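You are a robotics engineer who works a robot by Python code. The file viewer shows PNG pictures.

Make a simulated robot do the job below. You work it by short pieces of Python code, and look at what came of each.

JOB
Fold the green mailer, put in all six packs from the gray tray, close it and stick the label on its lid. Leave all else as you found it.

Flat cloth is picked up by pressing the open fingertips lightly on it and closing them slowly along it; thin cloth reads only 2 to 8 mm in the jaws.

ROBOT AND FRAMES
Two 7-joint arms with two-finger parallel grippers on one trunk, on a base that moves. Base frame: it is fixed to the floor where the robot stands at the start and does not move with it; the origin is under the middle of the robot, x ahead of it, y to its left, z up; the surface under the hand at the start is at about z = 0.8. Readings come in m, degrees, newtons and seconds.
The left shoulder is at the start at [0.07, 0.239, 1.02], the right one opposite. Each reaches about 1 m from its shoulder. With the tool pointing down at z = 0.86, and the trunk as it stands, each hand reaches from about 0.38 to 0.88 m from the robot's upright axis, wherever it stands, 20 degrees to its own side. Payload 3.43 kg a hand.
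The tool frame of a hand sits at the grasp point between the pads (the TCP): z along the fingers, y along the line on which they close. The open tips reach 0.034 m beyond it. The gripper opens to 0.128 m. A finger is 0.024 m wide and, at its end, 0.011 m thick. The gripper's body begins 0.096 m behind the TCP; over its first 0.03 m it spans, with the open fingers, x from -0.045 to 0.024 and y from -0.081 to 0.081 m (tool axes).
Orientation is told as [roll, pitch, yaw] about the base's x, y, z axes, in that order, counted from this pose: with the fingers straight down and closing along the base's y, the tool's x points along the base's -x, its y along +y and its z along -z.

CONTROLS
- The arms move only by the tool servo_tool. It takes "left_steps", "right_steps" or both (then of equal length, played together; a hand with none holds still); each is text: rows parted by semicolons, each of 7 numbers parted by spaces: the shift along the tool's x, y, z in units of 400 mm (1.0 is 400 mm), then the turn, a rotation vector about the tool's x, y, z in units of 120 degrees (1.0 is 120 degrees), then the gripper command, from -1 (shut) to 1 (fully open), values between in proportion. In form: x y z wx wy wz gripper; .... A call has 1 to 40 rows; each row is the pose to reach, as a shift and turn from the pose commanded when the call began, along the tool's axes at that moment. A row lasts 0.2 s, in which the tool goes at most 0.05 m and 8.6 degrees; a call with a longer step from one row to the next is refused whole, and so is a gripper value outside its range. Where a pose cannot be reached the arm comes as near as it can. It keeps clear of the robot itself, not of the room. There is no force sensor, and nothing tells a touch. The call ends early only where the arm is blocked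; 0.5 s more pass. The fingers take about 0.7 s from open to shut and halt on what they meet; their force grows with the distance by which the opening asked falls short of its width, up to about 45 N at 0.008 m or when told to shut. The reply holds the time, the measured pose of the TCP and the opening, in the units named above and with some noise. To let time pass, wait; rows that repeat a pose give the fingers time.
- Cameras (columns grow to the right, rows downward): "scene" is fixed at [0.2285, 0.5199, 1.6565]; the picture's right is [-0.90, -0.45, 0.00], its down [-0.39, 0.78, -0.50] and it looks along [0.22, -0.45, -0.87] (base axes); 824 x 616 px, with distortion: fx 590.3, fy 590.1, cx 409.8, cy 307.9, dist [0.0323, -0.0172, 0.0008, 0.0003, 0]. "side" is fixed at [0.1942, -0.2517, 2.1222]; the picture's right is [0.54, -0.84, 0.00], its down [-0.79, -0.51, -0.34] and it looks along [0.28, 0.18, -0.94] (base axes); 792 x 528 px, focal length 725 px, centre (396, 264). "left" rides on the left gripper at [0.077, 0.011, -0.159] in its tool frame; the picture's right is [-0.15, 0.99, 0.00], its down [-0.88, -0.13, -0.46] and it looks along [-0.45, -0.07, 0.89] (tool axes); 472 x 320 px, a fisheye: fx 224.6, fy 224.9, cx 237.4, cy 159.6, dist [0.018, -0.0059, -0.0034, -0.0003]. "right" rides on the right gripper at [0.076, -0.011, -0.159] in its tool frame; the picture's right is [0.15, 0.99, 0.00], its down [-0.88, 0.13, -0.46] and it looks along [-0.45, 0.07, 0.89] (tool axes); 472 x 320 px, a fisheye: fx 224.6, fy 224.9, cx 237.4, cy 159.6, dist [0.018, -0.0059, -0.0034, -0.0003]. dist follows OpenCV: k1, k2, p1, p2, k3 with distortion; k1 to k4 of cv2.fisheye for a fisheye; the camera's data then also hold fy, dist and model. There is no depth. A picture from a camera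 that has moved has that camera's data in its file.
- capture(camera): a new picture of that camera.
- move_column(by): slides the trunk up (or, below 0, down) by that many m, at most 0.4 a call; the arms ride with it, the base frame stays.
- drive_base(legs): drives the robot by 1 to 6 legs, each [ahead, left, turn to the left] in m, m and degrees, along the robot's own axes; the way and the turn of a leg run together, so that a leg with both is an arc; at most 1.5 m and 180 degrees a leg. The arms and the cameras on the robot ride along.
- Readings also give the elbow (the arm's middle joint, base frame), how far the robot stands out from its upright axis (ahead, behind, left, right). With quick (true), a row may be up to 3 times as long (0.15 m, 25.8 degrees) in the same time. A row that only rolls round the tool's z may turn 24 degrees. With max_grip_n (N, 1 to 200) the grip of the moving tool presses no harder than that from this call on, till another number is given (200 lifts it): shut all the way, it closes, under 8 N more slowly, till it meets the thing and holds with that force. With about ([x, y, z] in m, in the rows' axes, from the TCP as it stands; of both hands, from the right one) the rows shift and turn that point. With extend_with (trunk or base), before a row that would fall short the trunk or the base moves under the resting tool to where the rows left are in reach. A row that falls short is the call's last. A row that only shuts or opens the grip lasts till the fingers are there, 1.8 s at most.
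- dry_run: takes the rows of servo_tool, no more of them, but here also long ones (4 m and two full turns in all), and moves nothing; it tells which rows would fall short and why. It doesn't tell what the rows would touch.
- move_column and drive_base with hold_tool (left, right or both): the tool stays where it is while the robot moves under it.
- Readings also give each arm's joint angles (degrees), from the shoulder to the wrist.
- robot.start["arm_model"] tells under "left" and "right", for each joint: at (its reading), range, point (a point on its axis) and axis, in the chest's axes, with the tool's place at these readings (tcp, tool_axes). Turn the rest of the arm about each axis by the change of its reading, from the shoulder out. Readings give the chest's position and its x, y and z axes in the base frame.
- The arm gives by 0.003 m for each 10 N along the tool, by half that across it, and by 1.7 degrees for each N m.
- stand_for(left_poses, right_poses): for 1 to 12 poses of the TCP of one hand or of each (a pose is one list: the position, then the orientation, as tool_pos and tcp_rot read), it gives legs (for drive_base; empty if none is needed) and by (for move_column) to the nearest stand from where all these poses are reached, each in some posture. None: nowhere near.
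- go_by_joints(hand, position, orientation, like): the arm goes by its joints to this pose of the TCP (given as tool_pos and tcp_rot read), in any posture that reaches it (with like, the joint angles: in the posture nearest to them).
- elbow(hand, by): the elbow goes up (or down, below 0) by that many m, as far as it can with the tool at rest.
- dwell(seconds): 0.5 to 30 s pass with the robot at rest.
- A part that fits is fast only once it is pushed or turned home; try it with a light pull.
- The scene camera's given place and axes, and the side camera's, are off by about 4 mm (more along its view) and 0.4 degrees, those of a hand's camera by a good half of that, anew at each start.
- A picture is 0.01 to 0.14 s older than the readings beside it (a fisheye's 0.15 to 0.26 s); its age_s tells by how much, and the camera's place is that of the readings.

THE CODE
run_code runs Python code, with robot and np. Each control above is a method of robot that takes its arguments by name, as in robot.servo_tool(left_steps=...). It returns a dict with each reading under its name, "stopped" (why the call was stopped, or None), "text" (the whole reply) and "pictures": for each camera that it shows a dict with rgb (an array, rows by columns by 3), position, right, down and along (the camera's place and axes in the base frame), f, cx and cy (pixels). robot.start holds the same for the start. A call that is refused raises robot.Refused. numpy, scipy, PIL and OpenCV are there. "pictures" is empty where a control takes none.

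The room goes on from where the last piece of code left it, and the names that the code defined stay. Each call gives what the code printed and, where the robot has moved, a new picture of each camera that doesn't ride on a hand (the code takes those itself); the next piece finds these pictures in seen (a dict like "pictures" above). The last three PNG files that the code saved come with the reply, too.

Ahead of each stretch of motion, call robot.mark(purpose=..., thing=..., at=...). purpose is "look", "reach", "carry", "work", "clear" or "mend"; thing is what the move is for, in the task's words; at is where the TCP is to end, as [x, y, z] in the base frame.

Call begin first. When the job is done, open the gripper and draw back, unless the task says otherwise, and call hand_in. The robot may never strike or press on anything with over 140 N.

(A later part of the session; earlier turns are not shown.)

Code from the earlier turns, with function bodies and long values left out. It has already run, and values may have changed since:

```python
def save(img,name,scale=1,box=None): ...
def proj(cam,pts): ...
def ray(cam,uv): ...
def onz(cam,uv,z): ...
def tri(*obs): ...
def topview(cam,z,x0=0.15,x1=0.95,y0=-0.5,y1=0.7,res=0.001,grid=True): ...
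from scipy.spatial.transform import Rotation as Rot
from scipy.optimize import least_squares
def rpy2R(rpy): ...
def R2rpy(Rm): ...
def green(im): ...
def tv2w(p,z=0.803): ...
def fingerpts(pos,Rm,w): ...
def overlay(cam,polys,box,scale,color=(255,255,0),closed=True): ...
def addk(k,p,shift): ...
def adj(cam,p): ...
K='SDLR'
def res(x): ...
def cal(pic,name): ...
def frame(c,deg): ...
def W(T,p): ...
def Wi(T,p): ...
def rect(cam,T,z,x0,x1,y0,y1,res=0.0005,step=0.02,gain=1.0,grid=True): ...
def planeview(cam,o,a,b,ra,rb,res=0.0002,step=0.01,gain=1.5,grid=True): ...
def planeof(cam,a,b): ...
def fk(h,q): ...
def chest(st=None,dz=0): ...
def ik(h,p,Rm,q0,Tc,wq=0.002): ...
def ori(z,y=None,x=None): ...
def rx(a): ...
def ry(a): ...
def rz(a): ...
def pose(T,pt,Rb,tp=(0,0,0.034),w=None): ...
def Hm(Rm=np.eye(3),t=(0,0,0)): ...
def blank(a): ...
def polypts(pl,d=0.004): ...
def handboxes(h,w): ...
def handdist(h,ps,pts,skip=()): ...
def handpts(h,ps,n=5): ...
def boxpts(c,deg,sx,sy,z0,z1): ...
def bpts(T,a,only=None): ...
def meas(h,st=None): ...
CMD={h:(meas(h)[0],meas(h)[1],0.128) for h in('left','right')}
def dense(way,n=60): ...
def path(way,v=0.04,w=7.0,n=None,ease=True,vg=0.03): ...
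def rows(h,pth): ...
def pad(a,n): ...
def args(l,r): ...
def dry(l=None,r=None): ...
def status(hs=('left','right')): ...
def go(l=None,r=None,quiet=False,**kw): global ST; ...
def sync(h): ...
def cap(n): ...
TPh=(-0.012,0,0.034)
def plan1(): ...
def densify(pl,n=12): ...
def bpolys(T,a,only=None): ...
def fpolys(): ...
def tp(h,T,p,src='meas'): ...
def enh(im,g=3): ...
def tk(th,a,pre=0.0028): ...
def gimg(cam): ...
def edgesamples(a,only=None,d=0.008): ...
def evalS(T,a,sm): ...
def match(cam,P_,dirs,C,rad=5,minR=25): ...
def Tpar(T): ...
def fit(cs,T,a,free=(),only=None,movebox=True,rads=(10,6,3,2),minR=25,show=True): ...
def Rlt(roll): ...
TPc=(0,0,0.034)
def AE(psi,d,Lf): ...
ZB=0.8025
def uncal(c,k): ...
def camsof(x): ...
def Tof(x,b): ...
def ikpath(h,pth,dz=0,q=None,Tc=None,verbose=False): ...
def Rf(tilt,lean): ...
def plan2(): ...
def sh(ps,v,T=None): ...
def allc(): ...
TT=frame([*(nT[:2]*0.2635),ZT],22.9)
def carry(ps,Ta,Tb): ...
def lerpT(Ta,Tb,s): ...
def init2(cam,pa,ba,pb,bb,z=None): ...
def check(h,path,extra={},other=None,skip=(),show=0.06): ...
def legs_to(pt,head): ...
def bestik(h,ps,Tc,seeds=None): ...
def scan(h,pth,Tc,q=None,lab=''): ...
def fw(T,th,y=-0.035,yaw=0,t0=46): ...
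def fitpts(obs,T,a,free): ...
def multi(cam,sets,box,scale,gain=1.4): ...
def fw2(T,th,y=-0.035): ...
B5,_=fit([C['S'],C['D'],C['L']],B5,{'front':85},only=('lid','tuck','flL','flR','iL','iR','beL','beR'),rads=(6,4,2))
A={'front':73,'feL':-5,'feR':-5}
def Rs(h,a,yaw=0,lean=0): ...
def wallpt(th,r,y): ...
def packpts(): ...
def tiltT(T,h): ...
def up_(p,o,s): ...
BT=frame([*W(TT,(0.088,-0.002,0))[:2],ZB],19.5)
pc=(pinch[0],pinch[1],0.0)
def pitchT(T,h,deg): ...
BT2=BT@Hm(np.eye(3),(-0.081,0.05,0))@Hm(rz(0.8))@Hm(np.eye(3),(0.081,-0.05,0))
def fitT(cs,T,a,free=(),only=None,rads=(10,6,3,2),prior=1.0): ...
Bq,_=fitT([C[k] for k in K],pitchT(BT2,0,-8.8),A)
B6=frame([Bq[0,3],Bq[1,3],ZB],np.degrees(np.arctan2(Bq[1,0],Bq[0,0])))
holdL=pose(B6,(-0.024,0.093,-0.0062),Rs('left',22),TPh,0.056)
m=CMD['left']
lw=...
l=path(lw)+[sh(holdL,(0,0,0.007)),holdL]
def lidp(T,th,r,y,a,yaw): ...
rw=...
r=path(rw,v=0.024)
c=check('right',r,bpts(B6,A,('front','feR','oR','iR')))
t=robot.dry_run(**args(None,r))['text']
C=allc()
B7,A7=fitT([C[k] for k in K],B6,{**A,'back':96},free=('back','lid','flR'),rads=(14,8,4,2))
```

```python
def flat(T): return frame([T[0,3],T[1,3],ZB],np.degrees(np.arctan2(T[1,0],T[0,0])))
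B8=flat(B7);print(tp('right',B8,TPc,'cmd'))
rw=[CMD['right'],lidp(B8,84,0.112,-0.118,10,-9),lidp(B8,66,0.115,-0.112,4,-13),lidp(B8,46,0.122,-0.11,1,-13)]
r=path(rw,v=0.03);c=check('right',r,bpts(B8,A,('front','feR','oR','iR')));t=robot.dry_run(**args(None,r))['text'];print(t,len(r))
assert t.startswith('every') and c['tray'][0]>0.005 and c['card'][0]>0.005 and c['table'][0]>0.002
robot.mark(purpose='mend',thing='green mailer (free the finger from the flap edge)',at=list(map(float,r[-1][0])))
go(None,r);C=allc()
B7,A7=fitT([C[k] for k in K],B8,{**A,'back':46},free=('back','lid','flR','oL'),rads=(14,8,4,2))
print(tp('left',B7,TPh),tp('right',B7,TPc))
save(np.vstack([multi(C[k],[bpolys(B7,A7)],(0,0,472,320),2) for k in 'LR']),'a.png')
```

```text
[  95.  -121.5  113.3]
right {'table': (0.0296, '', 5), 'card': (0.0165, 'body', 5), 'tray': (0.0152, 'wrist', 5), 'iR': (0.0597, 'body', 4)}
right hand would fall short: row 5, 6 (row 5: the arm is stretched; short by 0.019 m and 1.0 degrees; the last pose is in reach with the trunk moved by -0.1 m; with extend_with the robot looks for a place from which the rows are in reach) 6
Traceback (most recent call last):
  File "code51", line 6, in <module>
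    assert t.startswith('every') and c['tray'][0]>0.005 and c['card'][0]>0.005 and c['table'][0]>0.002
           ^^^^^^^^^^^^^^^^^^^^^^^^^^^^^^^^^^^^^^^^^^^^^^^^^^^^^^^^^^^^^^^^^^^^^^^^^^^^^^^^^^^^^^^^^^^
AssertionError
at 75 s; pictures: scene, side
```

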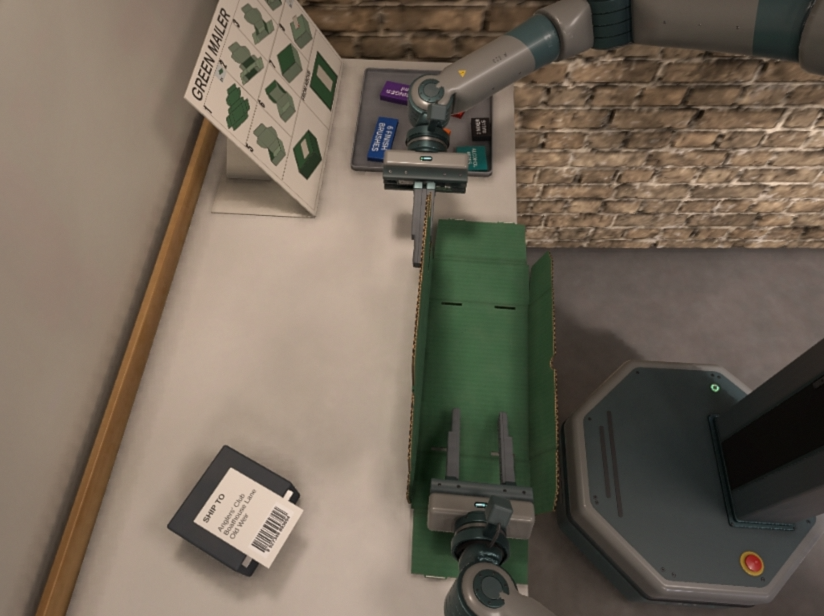

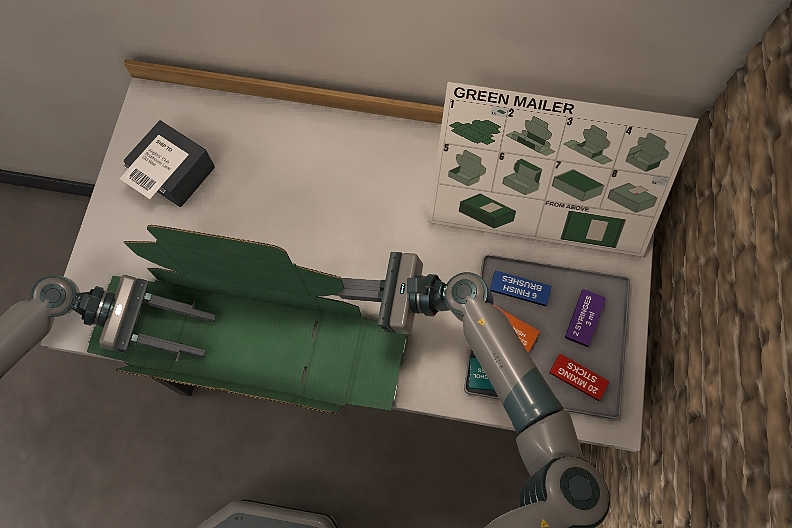

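```python
rw=[CMD['right'],lidp(B8,84,0.113,-0.13,13,-4),lidp(B8,66,0.119,-0.134,8,-4),lidp(B8,46,0.124,-0.136,4,-2)]
r=path(rw,v=0.03);c=check('right',r,bpts(B8,A,('front','feR','oR','iR')));t=robot.dry_run(**args(None,r))['text'];print(t,len(r))
assert t.startswith('every') and c['tray'][0]>0.005 and c['card'][0]>0.005 and c['table'][0]>0.002
robot.mark(purpose='mend',thing='green mailer (free the finger from the flap edge)',at=list(map(float,r[-1][0])))
go(None,r);C=allc()
B7,A7=fitT([C[k] for k in K],B8,{**A,'back':46},free=('back','lid','flR','oL'),rads=(14,8,4,2))
print(tp('left',B7,TPh),tp('right',B7,TPc))
save(np.vstack([multi(C[k],[bpolys(B7,A7)],(0,0,472,320),2) for k in 'LR']),'a.png')
```

```text
right {'table': (0.0416, '', 4), 'card': (0.0515, 'body', 4), 'tray': (0.0299, 'wrist', 4), 'iR': (0.0484, 'body', 4)}
every row is in reach 5
left pos [0.2591 0.2401 0.8265] err mm(box) [-0.1  0.4  6.3] rot err [-0.9  -0.11  0.02] w 0.056 q [ 30.  42. -42.  92. 116. -62. 102.] elb [-0.1618, 0.4696, 0.935]
right pos [0.537  0.062  0.8799] err mm(box) [ 1.7  0.8 -0.4] rot err [-0.1   0.23 -0.24] w 0.0003 q [  58.   25.  -65.   38.  -27.   80. -106.] elb [0.3416, -0.3049, 1.0097]
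t 76.2 chest [-0.1907, -0.1011, 1.2091]
fitT [-3.9 -0.8  1.5 -0.2  0.8 -0.4 44.2  0.7  3.7  1.4] [187, 194, 145, 100] 0.42
[-5.1 72.6 -0.7] [ 186.5 -133.4   75.5]
at 76 s; pictures: scene, side, a.png
```

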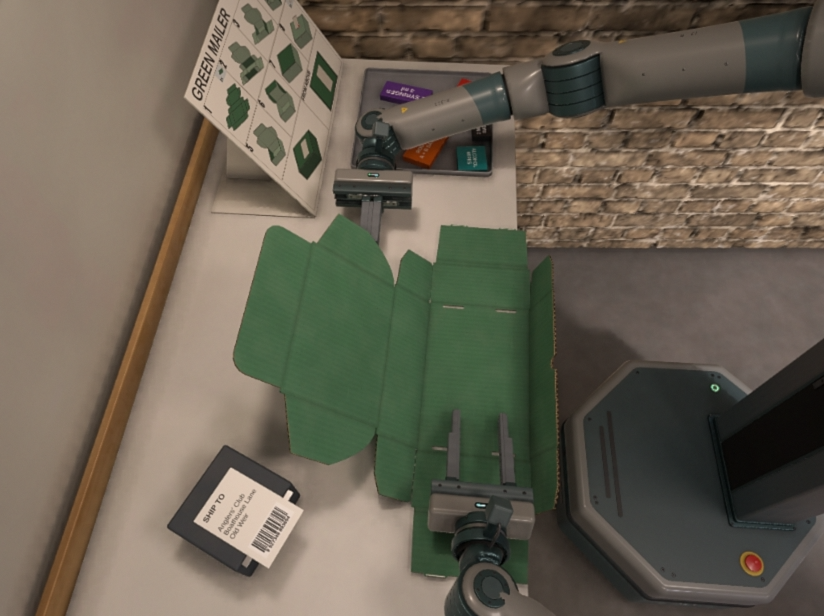

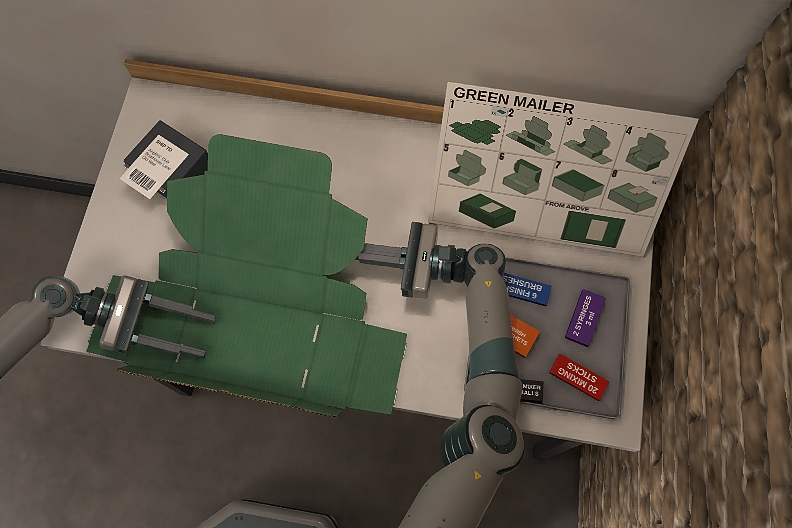

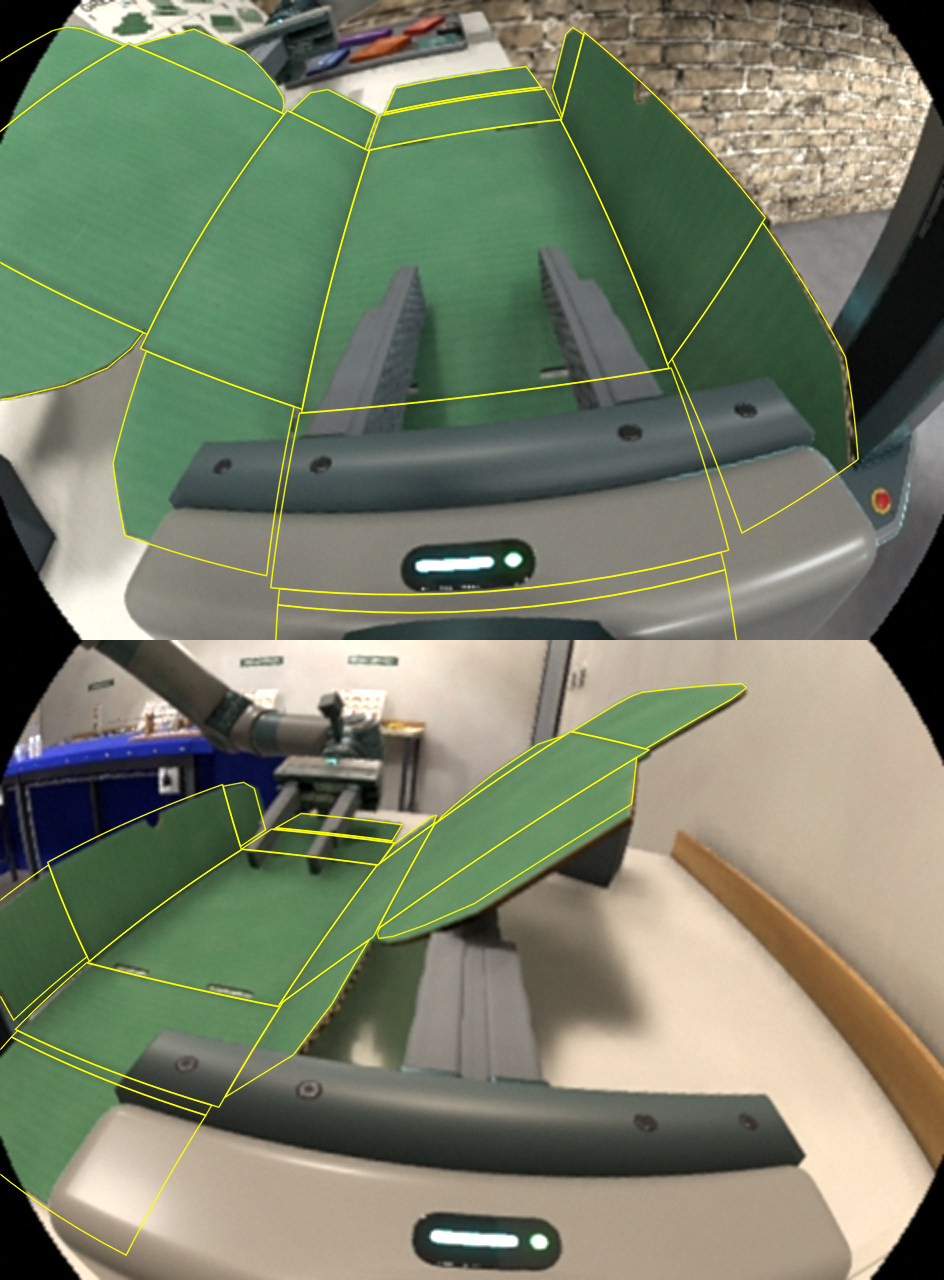

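```python
B8,_=fit([C[k] for k in K],flat(B7),A7,free=('back',),rads=(4,2));B0=B8.copy();print(Wi(TT,B8[:3,3]),tp('left',B8,TPh))
holdL=pose(B8,(-0.026,0.098,-0.006),Rs('left',22),TPh,0.056)
l=[sh(CMD['left'],(0,0,0.0125)),sh(holdL,(0.006,-0.007,0.013)),sh(holdL,(0,0,0.0085)),holdL]
rw=[CMD['right'],lidp(B8,66,0.12,-0.132,7,-6),lidp(B8,86,0.113,-0.118,12,-12),lidp(B8,108,0.108,-0.106,18,-11),lidp(B8,128,0.105,-0.1,22,-7),lidp(B8,146,0.103,-0.098,24,-3)]
r=path(rw,v=0.026)
check('left',[holdL],bpts(B8,{**A,'back':146},('back','lid','flL','beL','feL','front')))
c=check('right',r,bpts(B8,A,('front','feR','oR','iR')));check('right',r[-1:],bpts(B8,{**A,'back':146},('back','beR','flR')))
r=[CMD['right']]*3+r
t=robot.dry_run(**args(l,r))['text'];print(t,len(r))
assert t.startswith('every') and c['tray'][0]>0.005 and c['card'][0]>0.005 and c['feR'][0]>0.003
robot.mark(purpose='work',thing='green mailer (crease the back wall)',at=list(map(float,r[-1][0])))
go(l,r);C=allc()
B7,A7=fitT([C[k] for k in K],B8,{**A,'back':143},free=('back','lid'),rads=(14,8,4,2))
save(np.vstack([multi(C[k],[bpolys(B7,A7)],(0,0,472,320),2) for k in 'LR']),'a.png')
```

```text
fit [ 0.3008  0.1489 21.3539] {'back': 43.6} n [194, 183, 130, 101] med 0.46
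[0.0715 0.0216 0.0022] [-5.5 72.7  0.6]
left {'table': (-0.0038, '', 0), 'front': (0.016, 'f+', 0), 'back': (0.0106, 'f-u', 0), 'lid': (0.0163, 'f-', 0), 'feL': (0.0122, 'body', 0), 'beL': (0.0018, 'f-u', 0), 'flL': (0.0125, 'f-u', 0)}
right {'table': (0.0514, '', 0), 'tray': (0.0407, 'wrist', 0), 'feR': (0.0599, 'body', 9), 'iR': (0.0554, 'body', 0)}
right {'back': (0.0149, 'f+', 0), 'beR': (0.0237, 'f+', 0), 'flR': (0.0051, 'f-', 0)}
every row is in reach 13
left pos [0.2302 0.2572 0.8268] err mm(box) [-0.3  1.5  6.4] rot err [-0.8  -0.04 -0.16] w 0.056 q [ 27.  46. -40.  94. 118. -63.  99.] elb [-0.1867, 0.4787, 0.9411]
right pos [0.3559 0.0321 0.888 ] err mm(box) [1.2 0.1 1.7] rot err [ 0.11 -0.2  -0.61] w 0.0003 q [ 58.  50. -80. 101. -48.  40. -77.] elb [0.3197, -0.4754, 1.0556]
t 79.5 chest [-0.192, -0.1018, 1.2096]
fitT [ -8.    4.4   0.4  -0.   -1.6  -1.6 125.7  23.4] [151, 142, 137, 101] 0.35
at 80 s; pictures: scene, side, a.png
```

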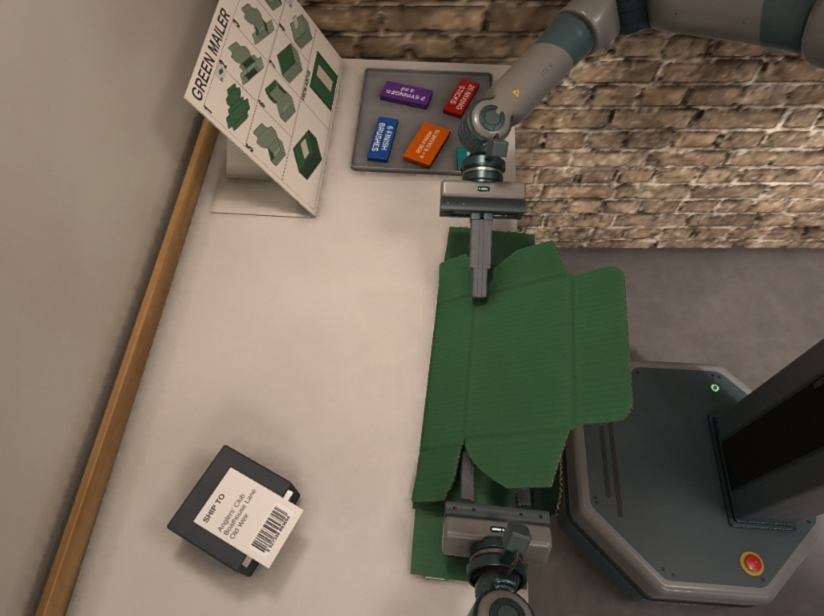

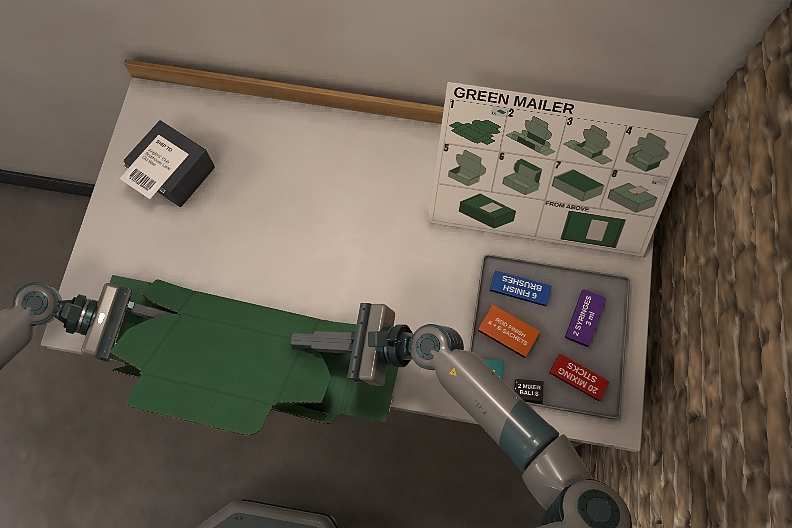

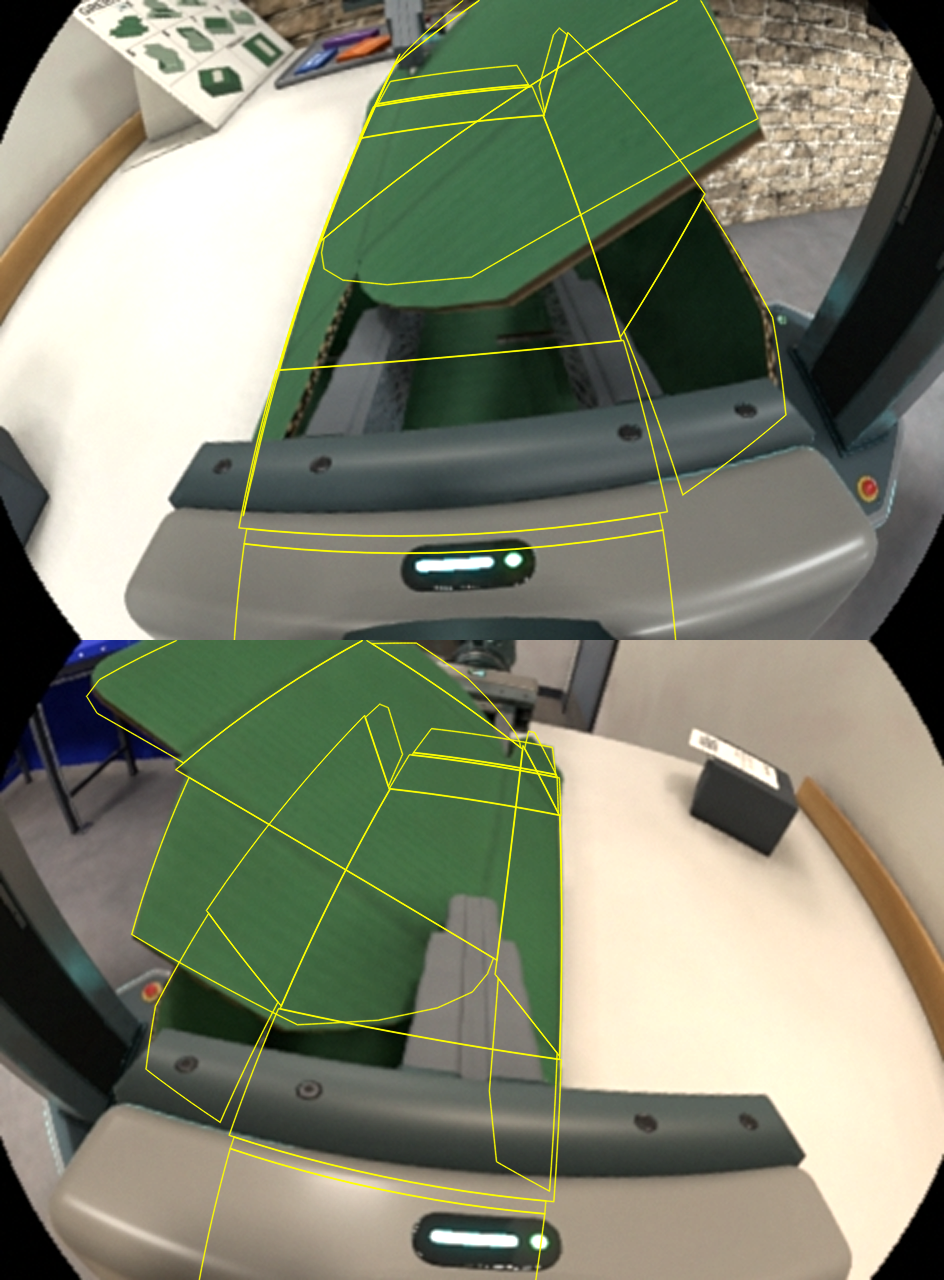

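```python
def visible(cam,T,a,P_,names_):
    o=np.array(cam['position']);vis=np.ones(len(P_),bool);d=P_-o
    for n,pl in blank(a).items():
        pl=W(T,pl);nn=np.cross(pl[1]-pl[0],pl[-1]-pl[0]);nn/=np.linalg.norm(nn);den=d@nn;den[np.abs(den)<1e-9]=1e-9;t=((pl[0]-o)@nn)/den;X=o+t[:,None]*d
        sg=np.array([np.cross(pl[(i+1)%len(pl)]-pl[i],X-pl[i])@nn/np.linalg.norm(pl[(i+1)%len(pl)]-pl[i]) for i in range(len(pl))])
        inside=(sg>-0.0005).all(0)|(sg<0.0005).all(0);vis&=~(inside&(t>0)&((1-t)*np.linalg.norm(d,axis=1)>0.006)&(np.array(names_)!=n))
    return vis
def matchv(c,T,a,sm,rad,minR=25):
    Pp=evalS(T,a,sm);m=match(c,*Pp,rad=rad,minR=minR)
    if len(m[0])==0: return m
    v=visible(c,T,a,Pp[0][m[0]],[sm[i][0] for i in m[0]]);return m[0][v],m[1][v],m[2][v]
def fitT(cs,T,a,free=(),only=None,rads=(10,6,3,2),prior=1.0,planar=False,minR=25):
    a=dict(a);sm=edgesamples(a,only);x=np.r_[np.zeros(6),[a.get(k,0.) for k in free]];x00=x.copy();pw=np.full(len(x),0.03*prior)
    if planar: pw[2:5]=30
    def un(x): return T@Hm(Rot.from_rotvec(np.radians(x[3:6])).as_matrix(),x[:3]/1000),{**a,**dict(zip(free,x[6:]))}
    def low(T): return T@Hm(np.eye(3),(0,0,-0.001))
    for rad in rads:
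        T_,a_=un(x);ms=[matchv(c,low(T_),a_,sm,rad,minR) for c in cs]
        def f(x):
            T_,a_=un(x);Pq=evalS(low(T_),a_,sm)[0];return np.concatenate([((proj(c,Pq[m[0]])-m[1])*m[2]).sum(1) for c,m in zip(cs,ms) if len(m[0])]+[(x-x00)*pw])
        s=least_squares(f,x,loss='cauchy',f_scale=max(rad/3,0.6));x=s.x
    T2,a2=un(x);print('fitT',np.round(x[:6],1),{k:round(float(a2[k]),1) for k in free},[len(m[0]) for m in ms],round(float(np.median(np.abs(s.fun))),2))
    return (flat(T2) if planar else T2),a2
def vpolys(cam,T,a,only=None):
    out=[];T=T@Hm(np.eye(3),(0,0,-0.001))
    for n,p in blank(a).items():
        if only and n not in only: continue
        q=W(T,densify(p,16));q=np.vstack([q,q[:1]]);v=visible(cam,T,a,q,[n]*len(q))&((q-cam['position'])@cam['along']>0.01)
        out+=[q[i:i+2] for i in range(len(q)-1) if v[i] and v[i+1]]
    return out
def view(C,T,a,ks='LR',name='a.png',scale=2):
    save(np.vstack([multi(C[k],[vpolys(C[k],T,a)],(0,0,472,320),scale) for k in ks]),name)
B7,A7=fitT([C[k] for k in K],B8,{**A,'back':140,'lid':2},free=('back','lid'),rads=(8,6,4,2),planar=True)
view(C,B7,A7)
```

```text
fitT [-7.7  4.5  2.7 -0.  -0.  -1.7] {'back': 127.1, 'lid': 24.7} [155, 142, 129, 101] 0.32
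at 80 s; pictures: a.png
```

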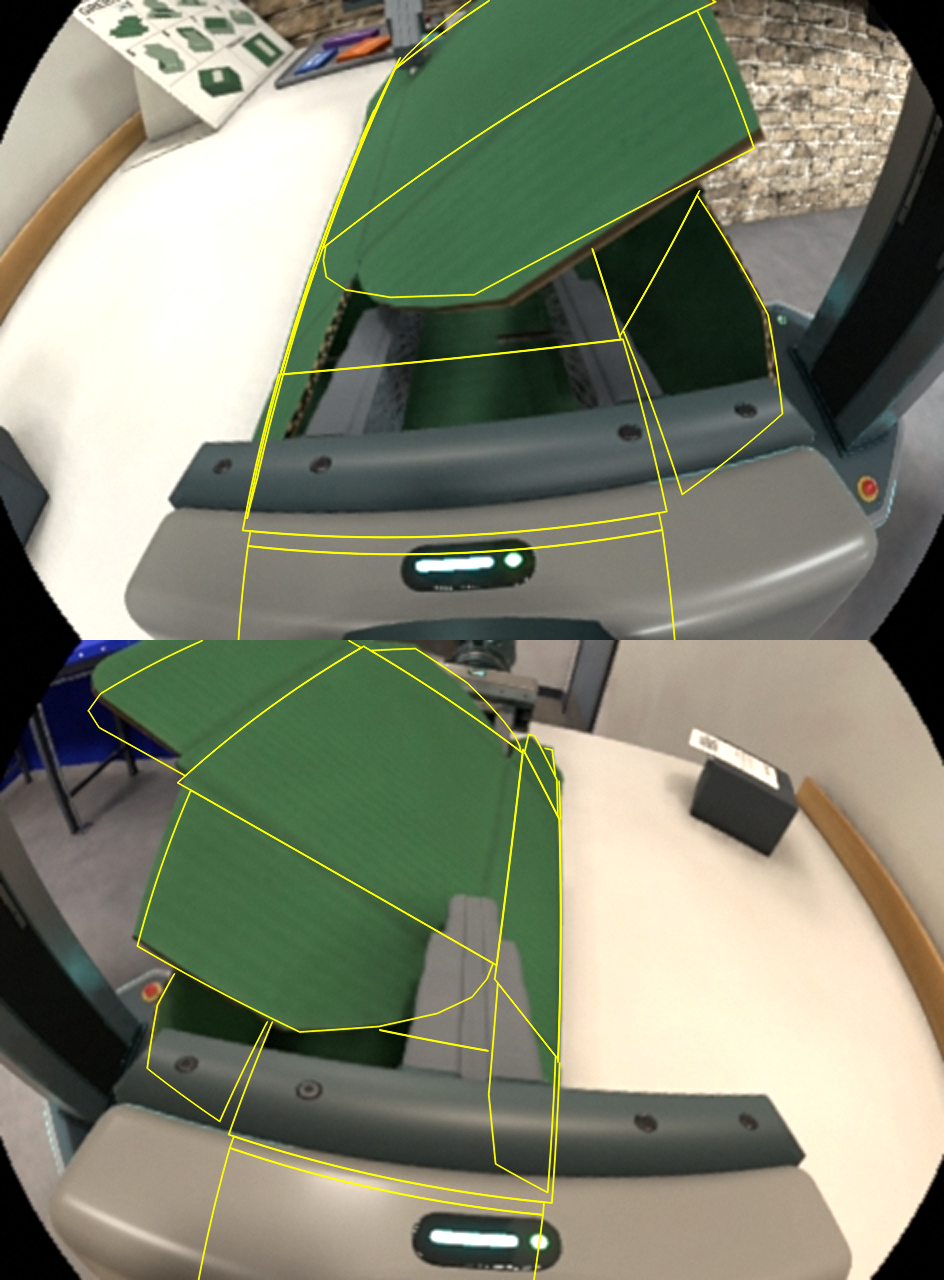

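```python
save(np.vstack([enh(overlay(C['S'],[],(395,420,595,590),5),1.5),enh(overlay(C['S'],[],(420,215,620,310),5),1.5)]),'a.png')
save(enh(overlay(C['D'],[],(100,265,400,440),4),1.5),'b.png')
v=tri((C['L'],(179,137)),(C['S'],(465,442)),(C['D'],(173,316)));print(Wi(B8,v[0]),v[1])
for nm,ob in {'fl70':((C['L'],(257,149)),(C['S'],(505,486))),'fl129':((C['L'],(380,65)),(C['S'],(555,487)))}.items(): v=tri(*ob);print(nm,Wi(B8,v[0]),v[1])
print('oL back corner',Wi(B8,onz(C['S'],(412,574),ZB)),'iR',Wi(B8,onz(C['S'],(450,227),ZB)),Wi(B8,onz(C['S'],(534,234),ZB)),Wi(B8,onz(C['D'],(387,421),ZB)))
```

```text
[0.0137 0.1282 0.0556] [0.0027, 0.0039, 0.0043]
fl70 [-0.0364  0.1865  0.0892] [0.0012, 0.0012]
fl129 [-0.0878  0.1887  0.1245] [0.0032, 0.0032]
oL back corner [0.0733 0.2899 0.    ] iR [ 0.0575 -0.2838 -0.    ] [-0.0924 -0.2816  0.    ] [-0.0896 -0.2834  0.    ]
at 80 s; pictures: a.png, b.png
```

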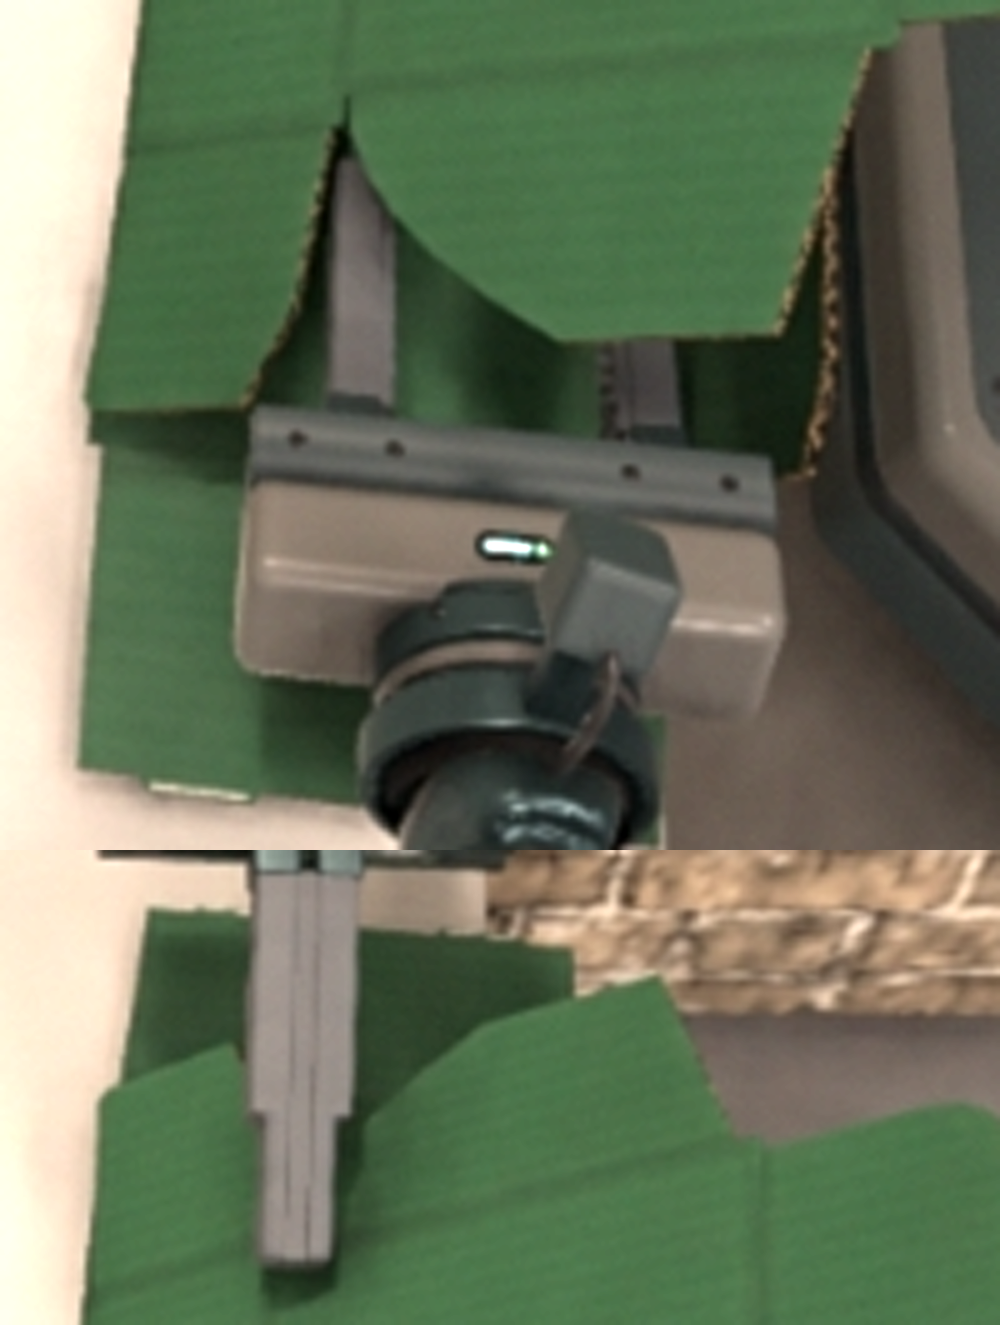

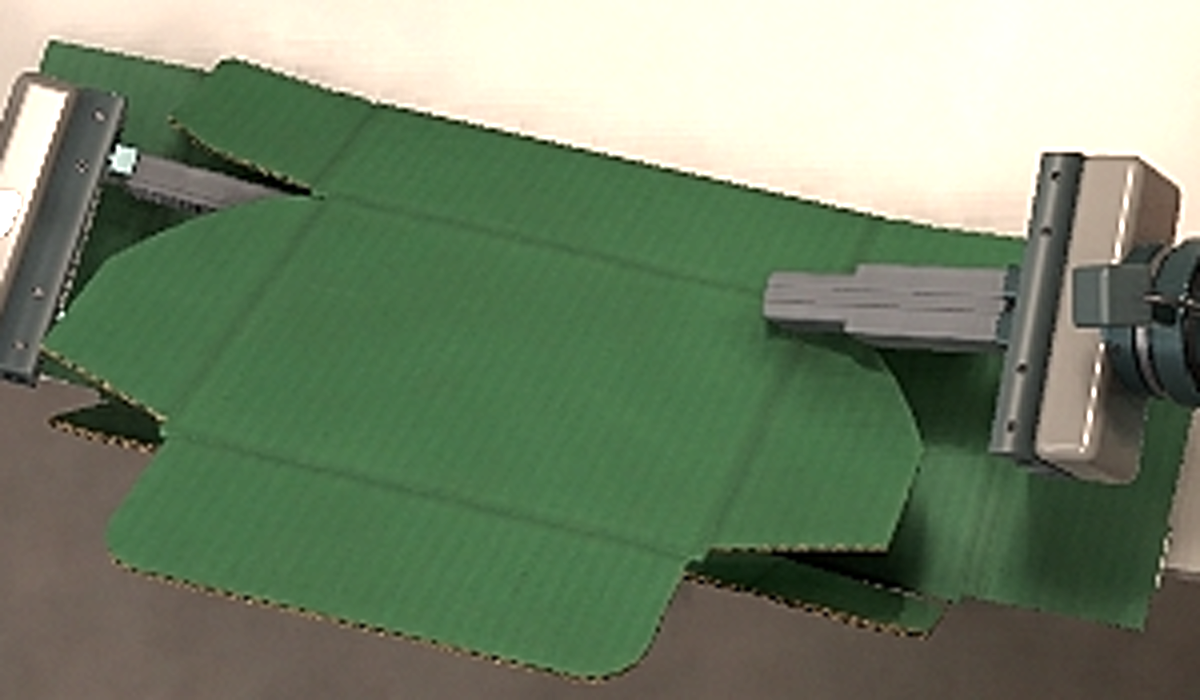

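```python
B9=flat(B7);B0=B9.copy()
rw=[CMD['right'],lidp(B9,126,0.1,-0.104,23,-7),lidp(B9,104,0.103,-0.112,21,-11),lidp(B9,82,0.107,-0.124,16,-9),lidp(B9,62,0.108,-0.136,12,-4),lidp(B9,50,0.098,-0.16,14,0)]
r=path(rw,v=0.034);c=check('right',r,bpts(B9,A,('front','feR','oR','iR')));t=robot.dry_run(**args(None,r))['text'];print(t,len(r))
assert t.startswith('every') and c['tray'][0]>0.005 and c['card'][0]>0.005
robot.mark(purpose='clear',thing='green mailer (back wall)',at=list(map(float,r[-1][0])))
go(None,r);C=allc()
B7,A7=fitT([C[k] for k in K],B9,{**A,'back':63},free=('back','lid','beL','beR','front','feL','feR','flR'),rads=(16,10,6,3,2),planar=True)
view(C,B7,A7)
```

```text
right {'table': (0.0524, '', 6), 'tray': (0.0553, 'wrist', 6), 'iR': (0.051, 'body', 6)}
every row is in reach 7
left pos [0.2301 0.2571 0.8268] err mm(box) [-0.5  1.4  6.4] rot err [-0.8  -0.06 -0.16] w 0.056 q [ 27.  46. -40.  94. 118. -63. 100.] elb [-0.187, 0.4822, 0.9406]
right pos [0.5059 0.0237 0.8748] err mm(box) [0.5 1.8 1.7] rot err [-0.2  -0.05 -0.17] w 0.0003 q [ 56.  39. -69.  64. -32.  62. -97.] elb [0.3355, -0.4077, 1.0195]
t 81.7 chest [-0.1922, -0.1021, 1.2087]
fitT [-0.8 -0.6  0.7 -0.2 -0.  -0.2] {'back': 56.6, 'lid': -0.4, 'beL': -1.2, 'beR': -1.2, 'front': 73.0, 'feL': -1.8, 'feR': -4.0, 'flR': 1.6} [210, 180, 125, 74] 0.31
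at 82 s; pictures: scene, side, a.png
```

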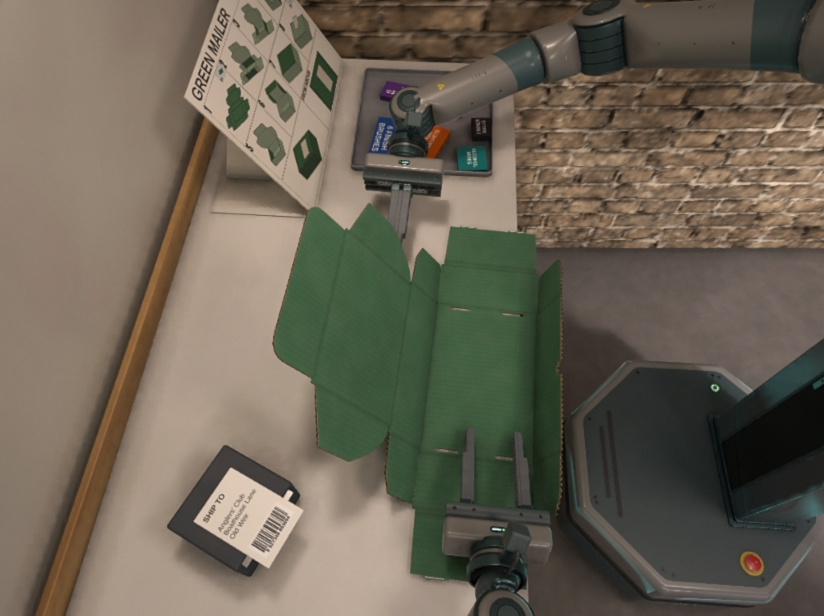

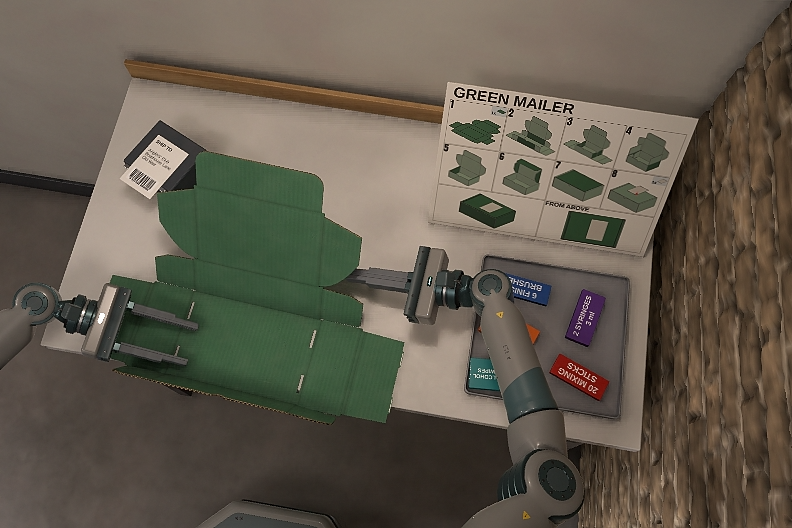

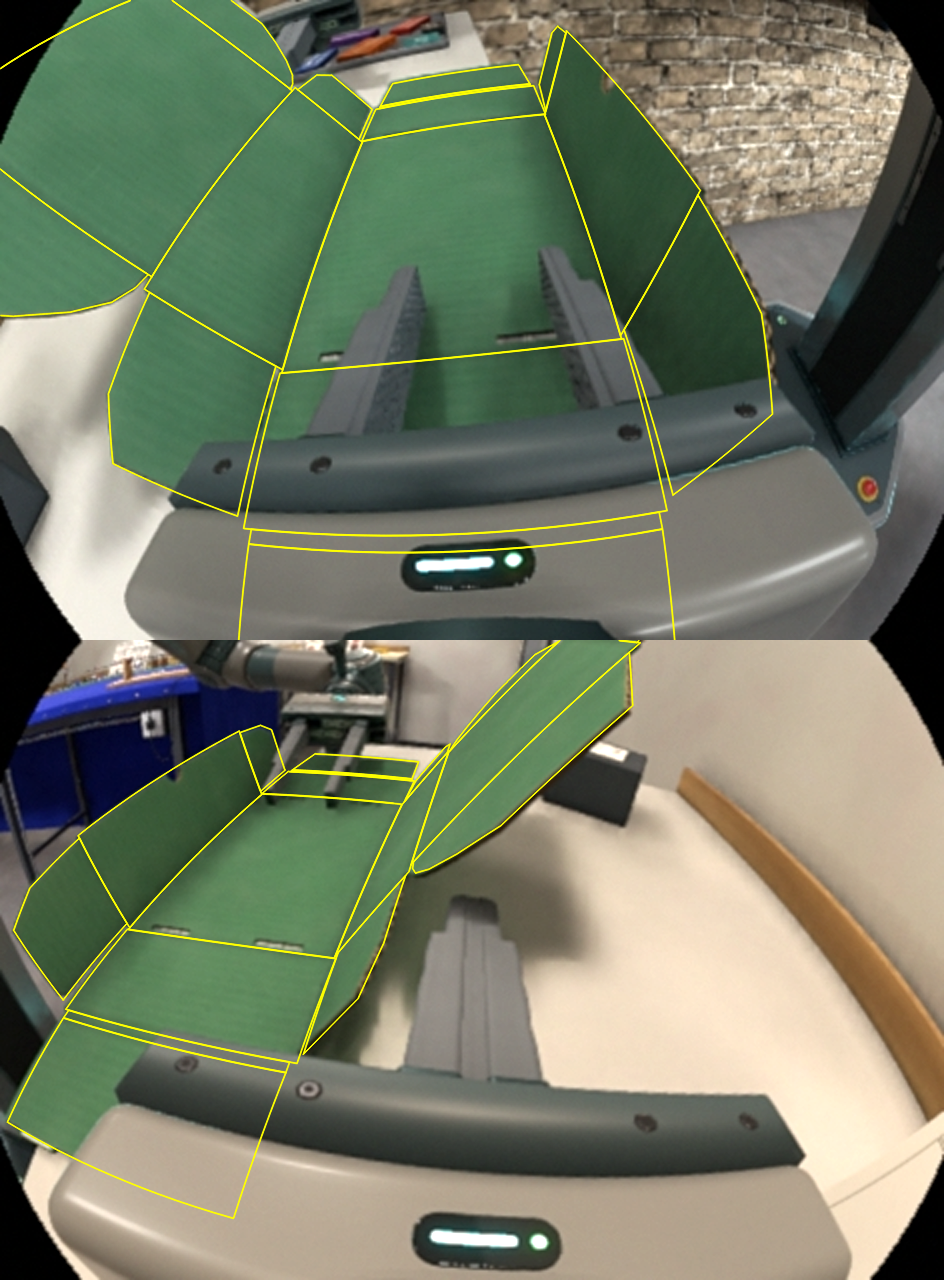

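```python
B9=B7.copy();B0=B9.copy();A={'front':73,'back':57,'feL':-2,'feR':-4}
def two(h,T,xn,xf,y,z,a=20,yaw=0,lean=0): return pose(T,((xn+xf)/2000,y/1000,z/1000),Rs(h,a,yaw,lean),TPc,(xf-xn)/1000)
rw=[CMD['right'],two('right',B9,130,150,-190,32,18),two('right',B9,96,146,-191,27),two('right',B9,73,143,-187,28),two('right',B9,57,143,-166,36),two('right',B9,52,140,-138,45),two('right',B9,54,125,-110,48),two('right',B9,58,101,-84,46),two('right',B9,68,90,-68,43)]
r=path(rw,v=0.018,vg=0.018);c=check('right',r,bpts(B9,A,('front','feR','oR','iR','base')));check('right',r[:4],bpts(B9,A,('back','beR','flR','lid')));t=robot.dry_run(**args(None,r))['text'];print(t,len(r))
check('right',r[-1:],bpts(B9,{**A,'back':86},('flR','lid')))
assert t.startswith('every') and c['tray'][0]>0.005 and c['card'][0]>0.005
robot.mark(purpose='work',thing='green mailer (fold in the right back ear)',at=list(map(float,r[-1][0])))
go(None,r);C=allc()
B7,A7=fitT([C[k] for k in K],B9,{**A,'back':84,'beR':160},free=('back','lid','front'),rads=(10,6,3,2),planar=True)
view(C,B7,A7)
```

```text
right {'table': (0.018, '', 4), 'tray': (0.0327, 'wrist', 2), 'base': (0.0317, 'f-', 13), 'oR': (0.0158, 'f-', 4), 'iR': (0.0207, 'f-', 4)}
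right {'table': (0.019, '', 3), 'tray': (0.0327, 'wrist', 2), 'back': (0.0446, 'f-', 0), 'lid': (0.0504, 'f-', 0), 'beR': (-0.0054, 'f-', 3), 'flR': (0.0226, 'f-', 0)}
every row is in reach 14
right {'table': (0.0339, '', 0), 'lid': (0.0059, 'f+u', 0), 'flR': (0.0061, 'f+u', 0)}
left pos [0.2303 0.2573 0.8268] err mm(box) [-0.2  1.5  6.4] rot err [-0.8  -0.06 -0.16] w 0.056 q [ 27.  46. -40.  94. 118. -63. 100.] elb [-0.188, 0.4798, 0.9406]
right pos [0.4004 0.0816 0.8559] err mm(box) [ 1.1 -0.4 -1.2] rot err [-0.3   0.1  -0.23] w 0.0227 q [ 55.  42. -77.  88. -44.  40. -83.] elb [0.3261, -0.424, 1.0189]
t 85.0 chest [-0.1914, -0.1009, 1.2095]
fitT [-3.7  9.   1.5 -0.  -0.   0. ] {'back': 81.8, 'lid': -1.1, 'front': 72.5} [190, 192, 119, 68] 0.49
at 85 s; pictures: scene, side, a.png
```

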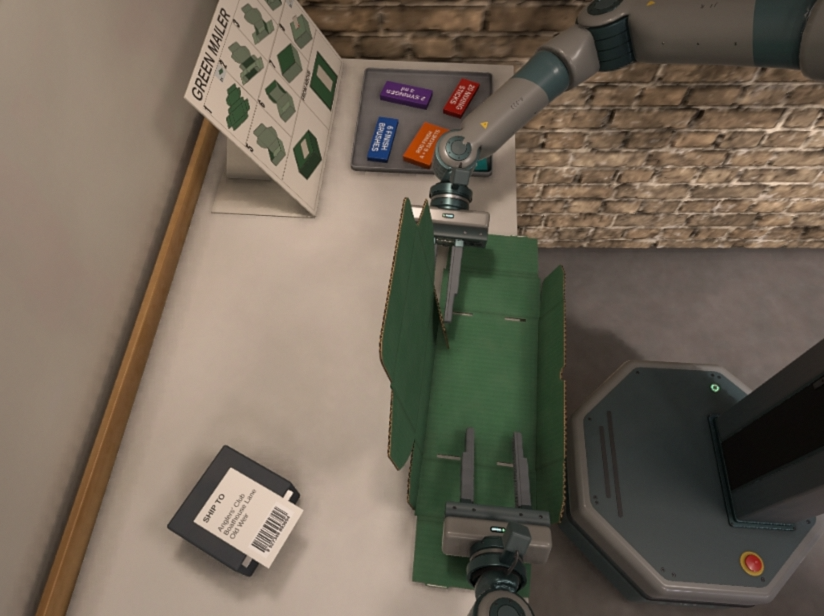

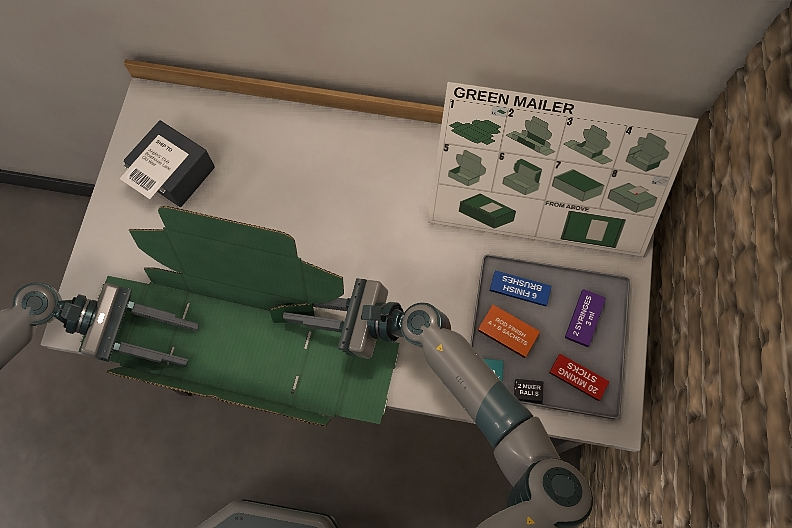

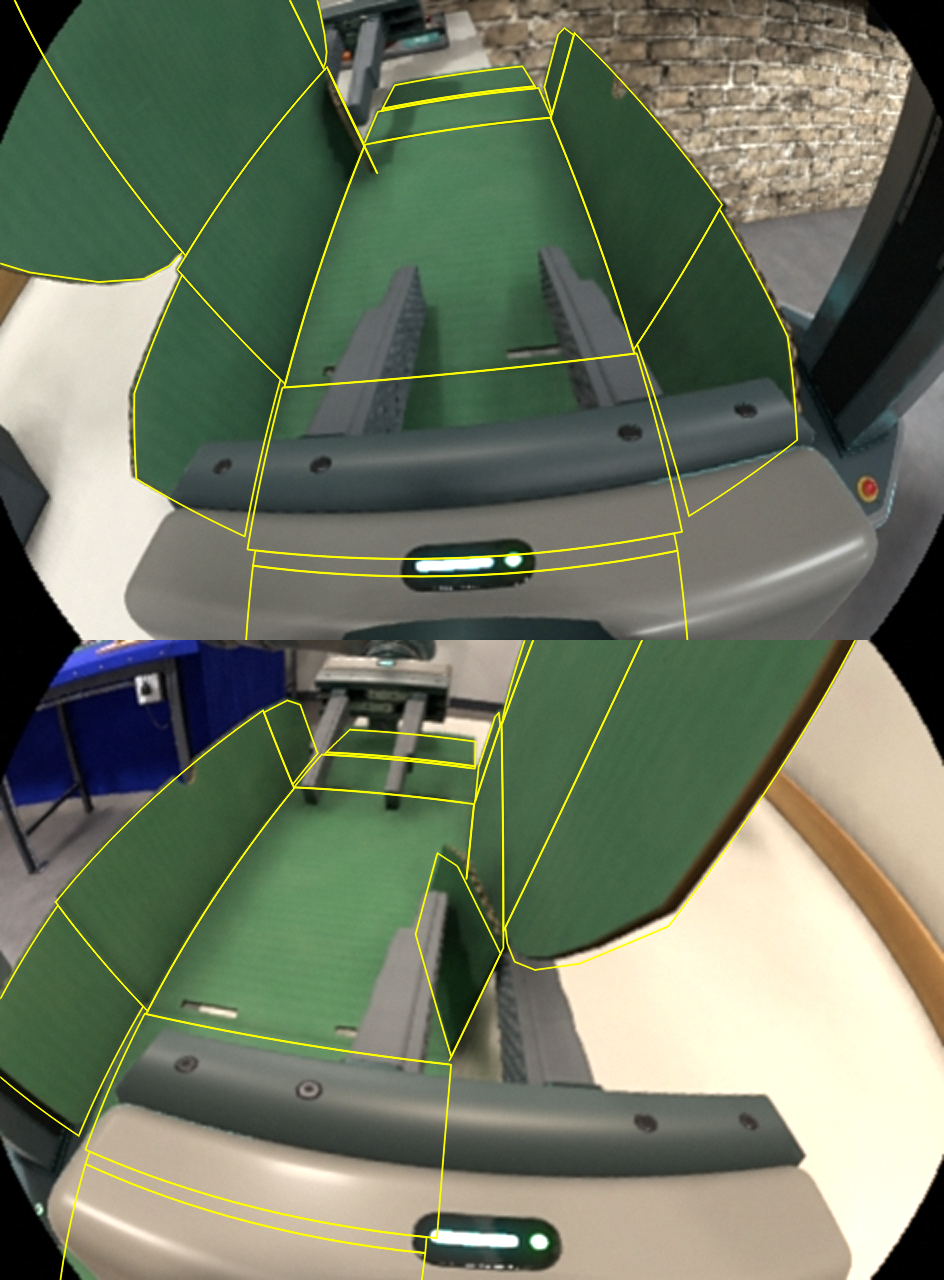

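```python
B10=B7.copy();B0=B10.copy();print(Wi(TT,B10[:3,3]),tp('right',B10,TPc))
r=[two('right',B10,73,87,-71,42),two('right',B10,80.5,80.5,-69,42),two('right',B10,80.5,80.5,-69,42)]
robot.mark(purpose='work',thing='green mailer (hold the back wall upright)',at=list(map(float,r[-1][0])))
go(None,r[:2]);C=allc()
B7,A7=fitT([C[k] for k in K],B10,{**A,'back':90,'beR':178},free=('back','lid','front'),rads=(10,6,3,2),planar=True)
view(C,B7,A7)
```

```text
[0.0599 0.035  0.0022] [ 83.9 -77.5  41.6]
left pos [0.2304 0.2568 0.827 ] err mm(box) [-0.3  1.   6.6] rot err [-0.6  -0.02 -0.05] w 0.0556 q [ 27.  46. -41.  94. 118. -63. 100.] elb [-0.188, 0.4798, 0.9406]
right pos [0.3954 0.0872 0.8562] err mm(box) [ 0.4 -1.5  0.1] rot err [-0.3   0.35  0.42] w 0.0086 q [ 55.  41. -77.  88. -44.  40. -83.] elb [0.3241, -0.42, 1.0202]
t 85.7 chest [-0.1927, -0.1022, 1.2093]
fitT [ 2.1  2.7  1.2  0.  -0.  -0.4] {'back': 90.4, 'lid': -1.4, 'front': 72.4} [145, 172, 123, 74] 0.46
at 86 s; pictures: scene, side, a.png
```

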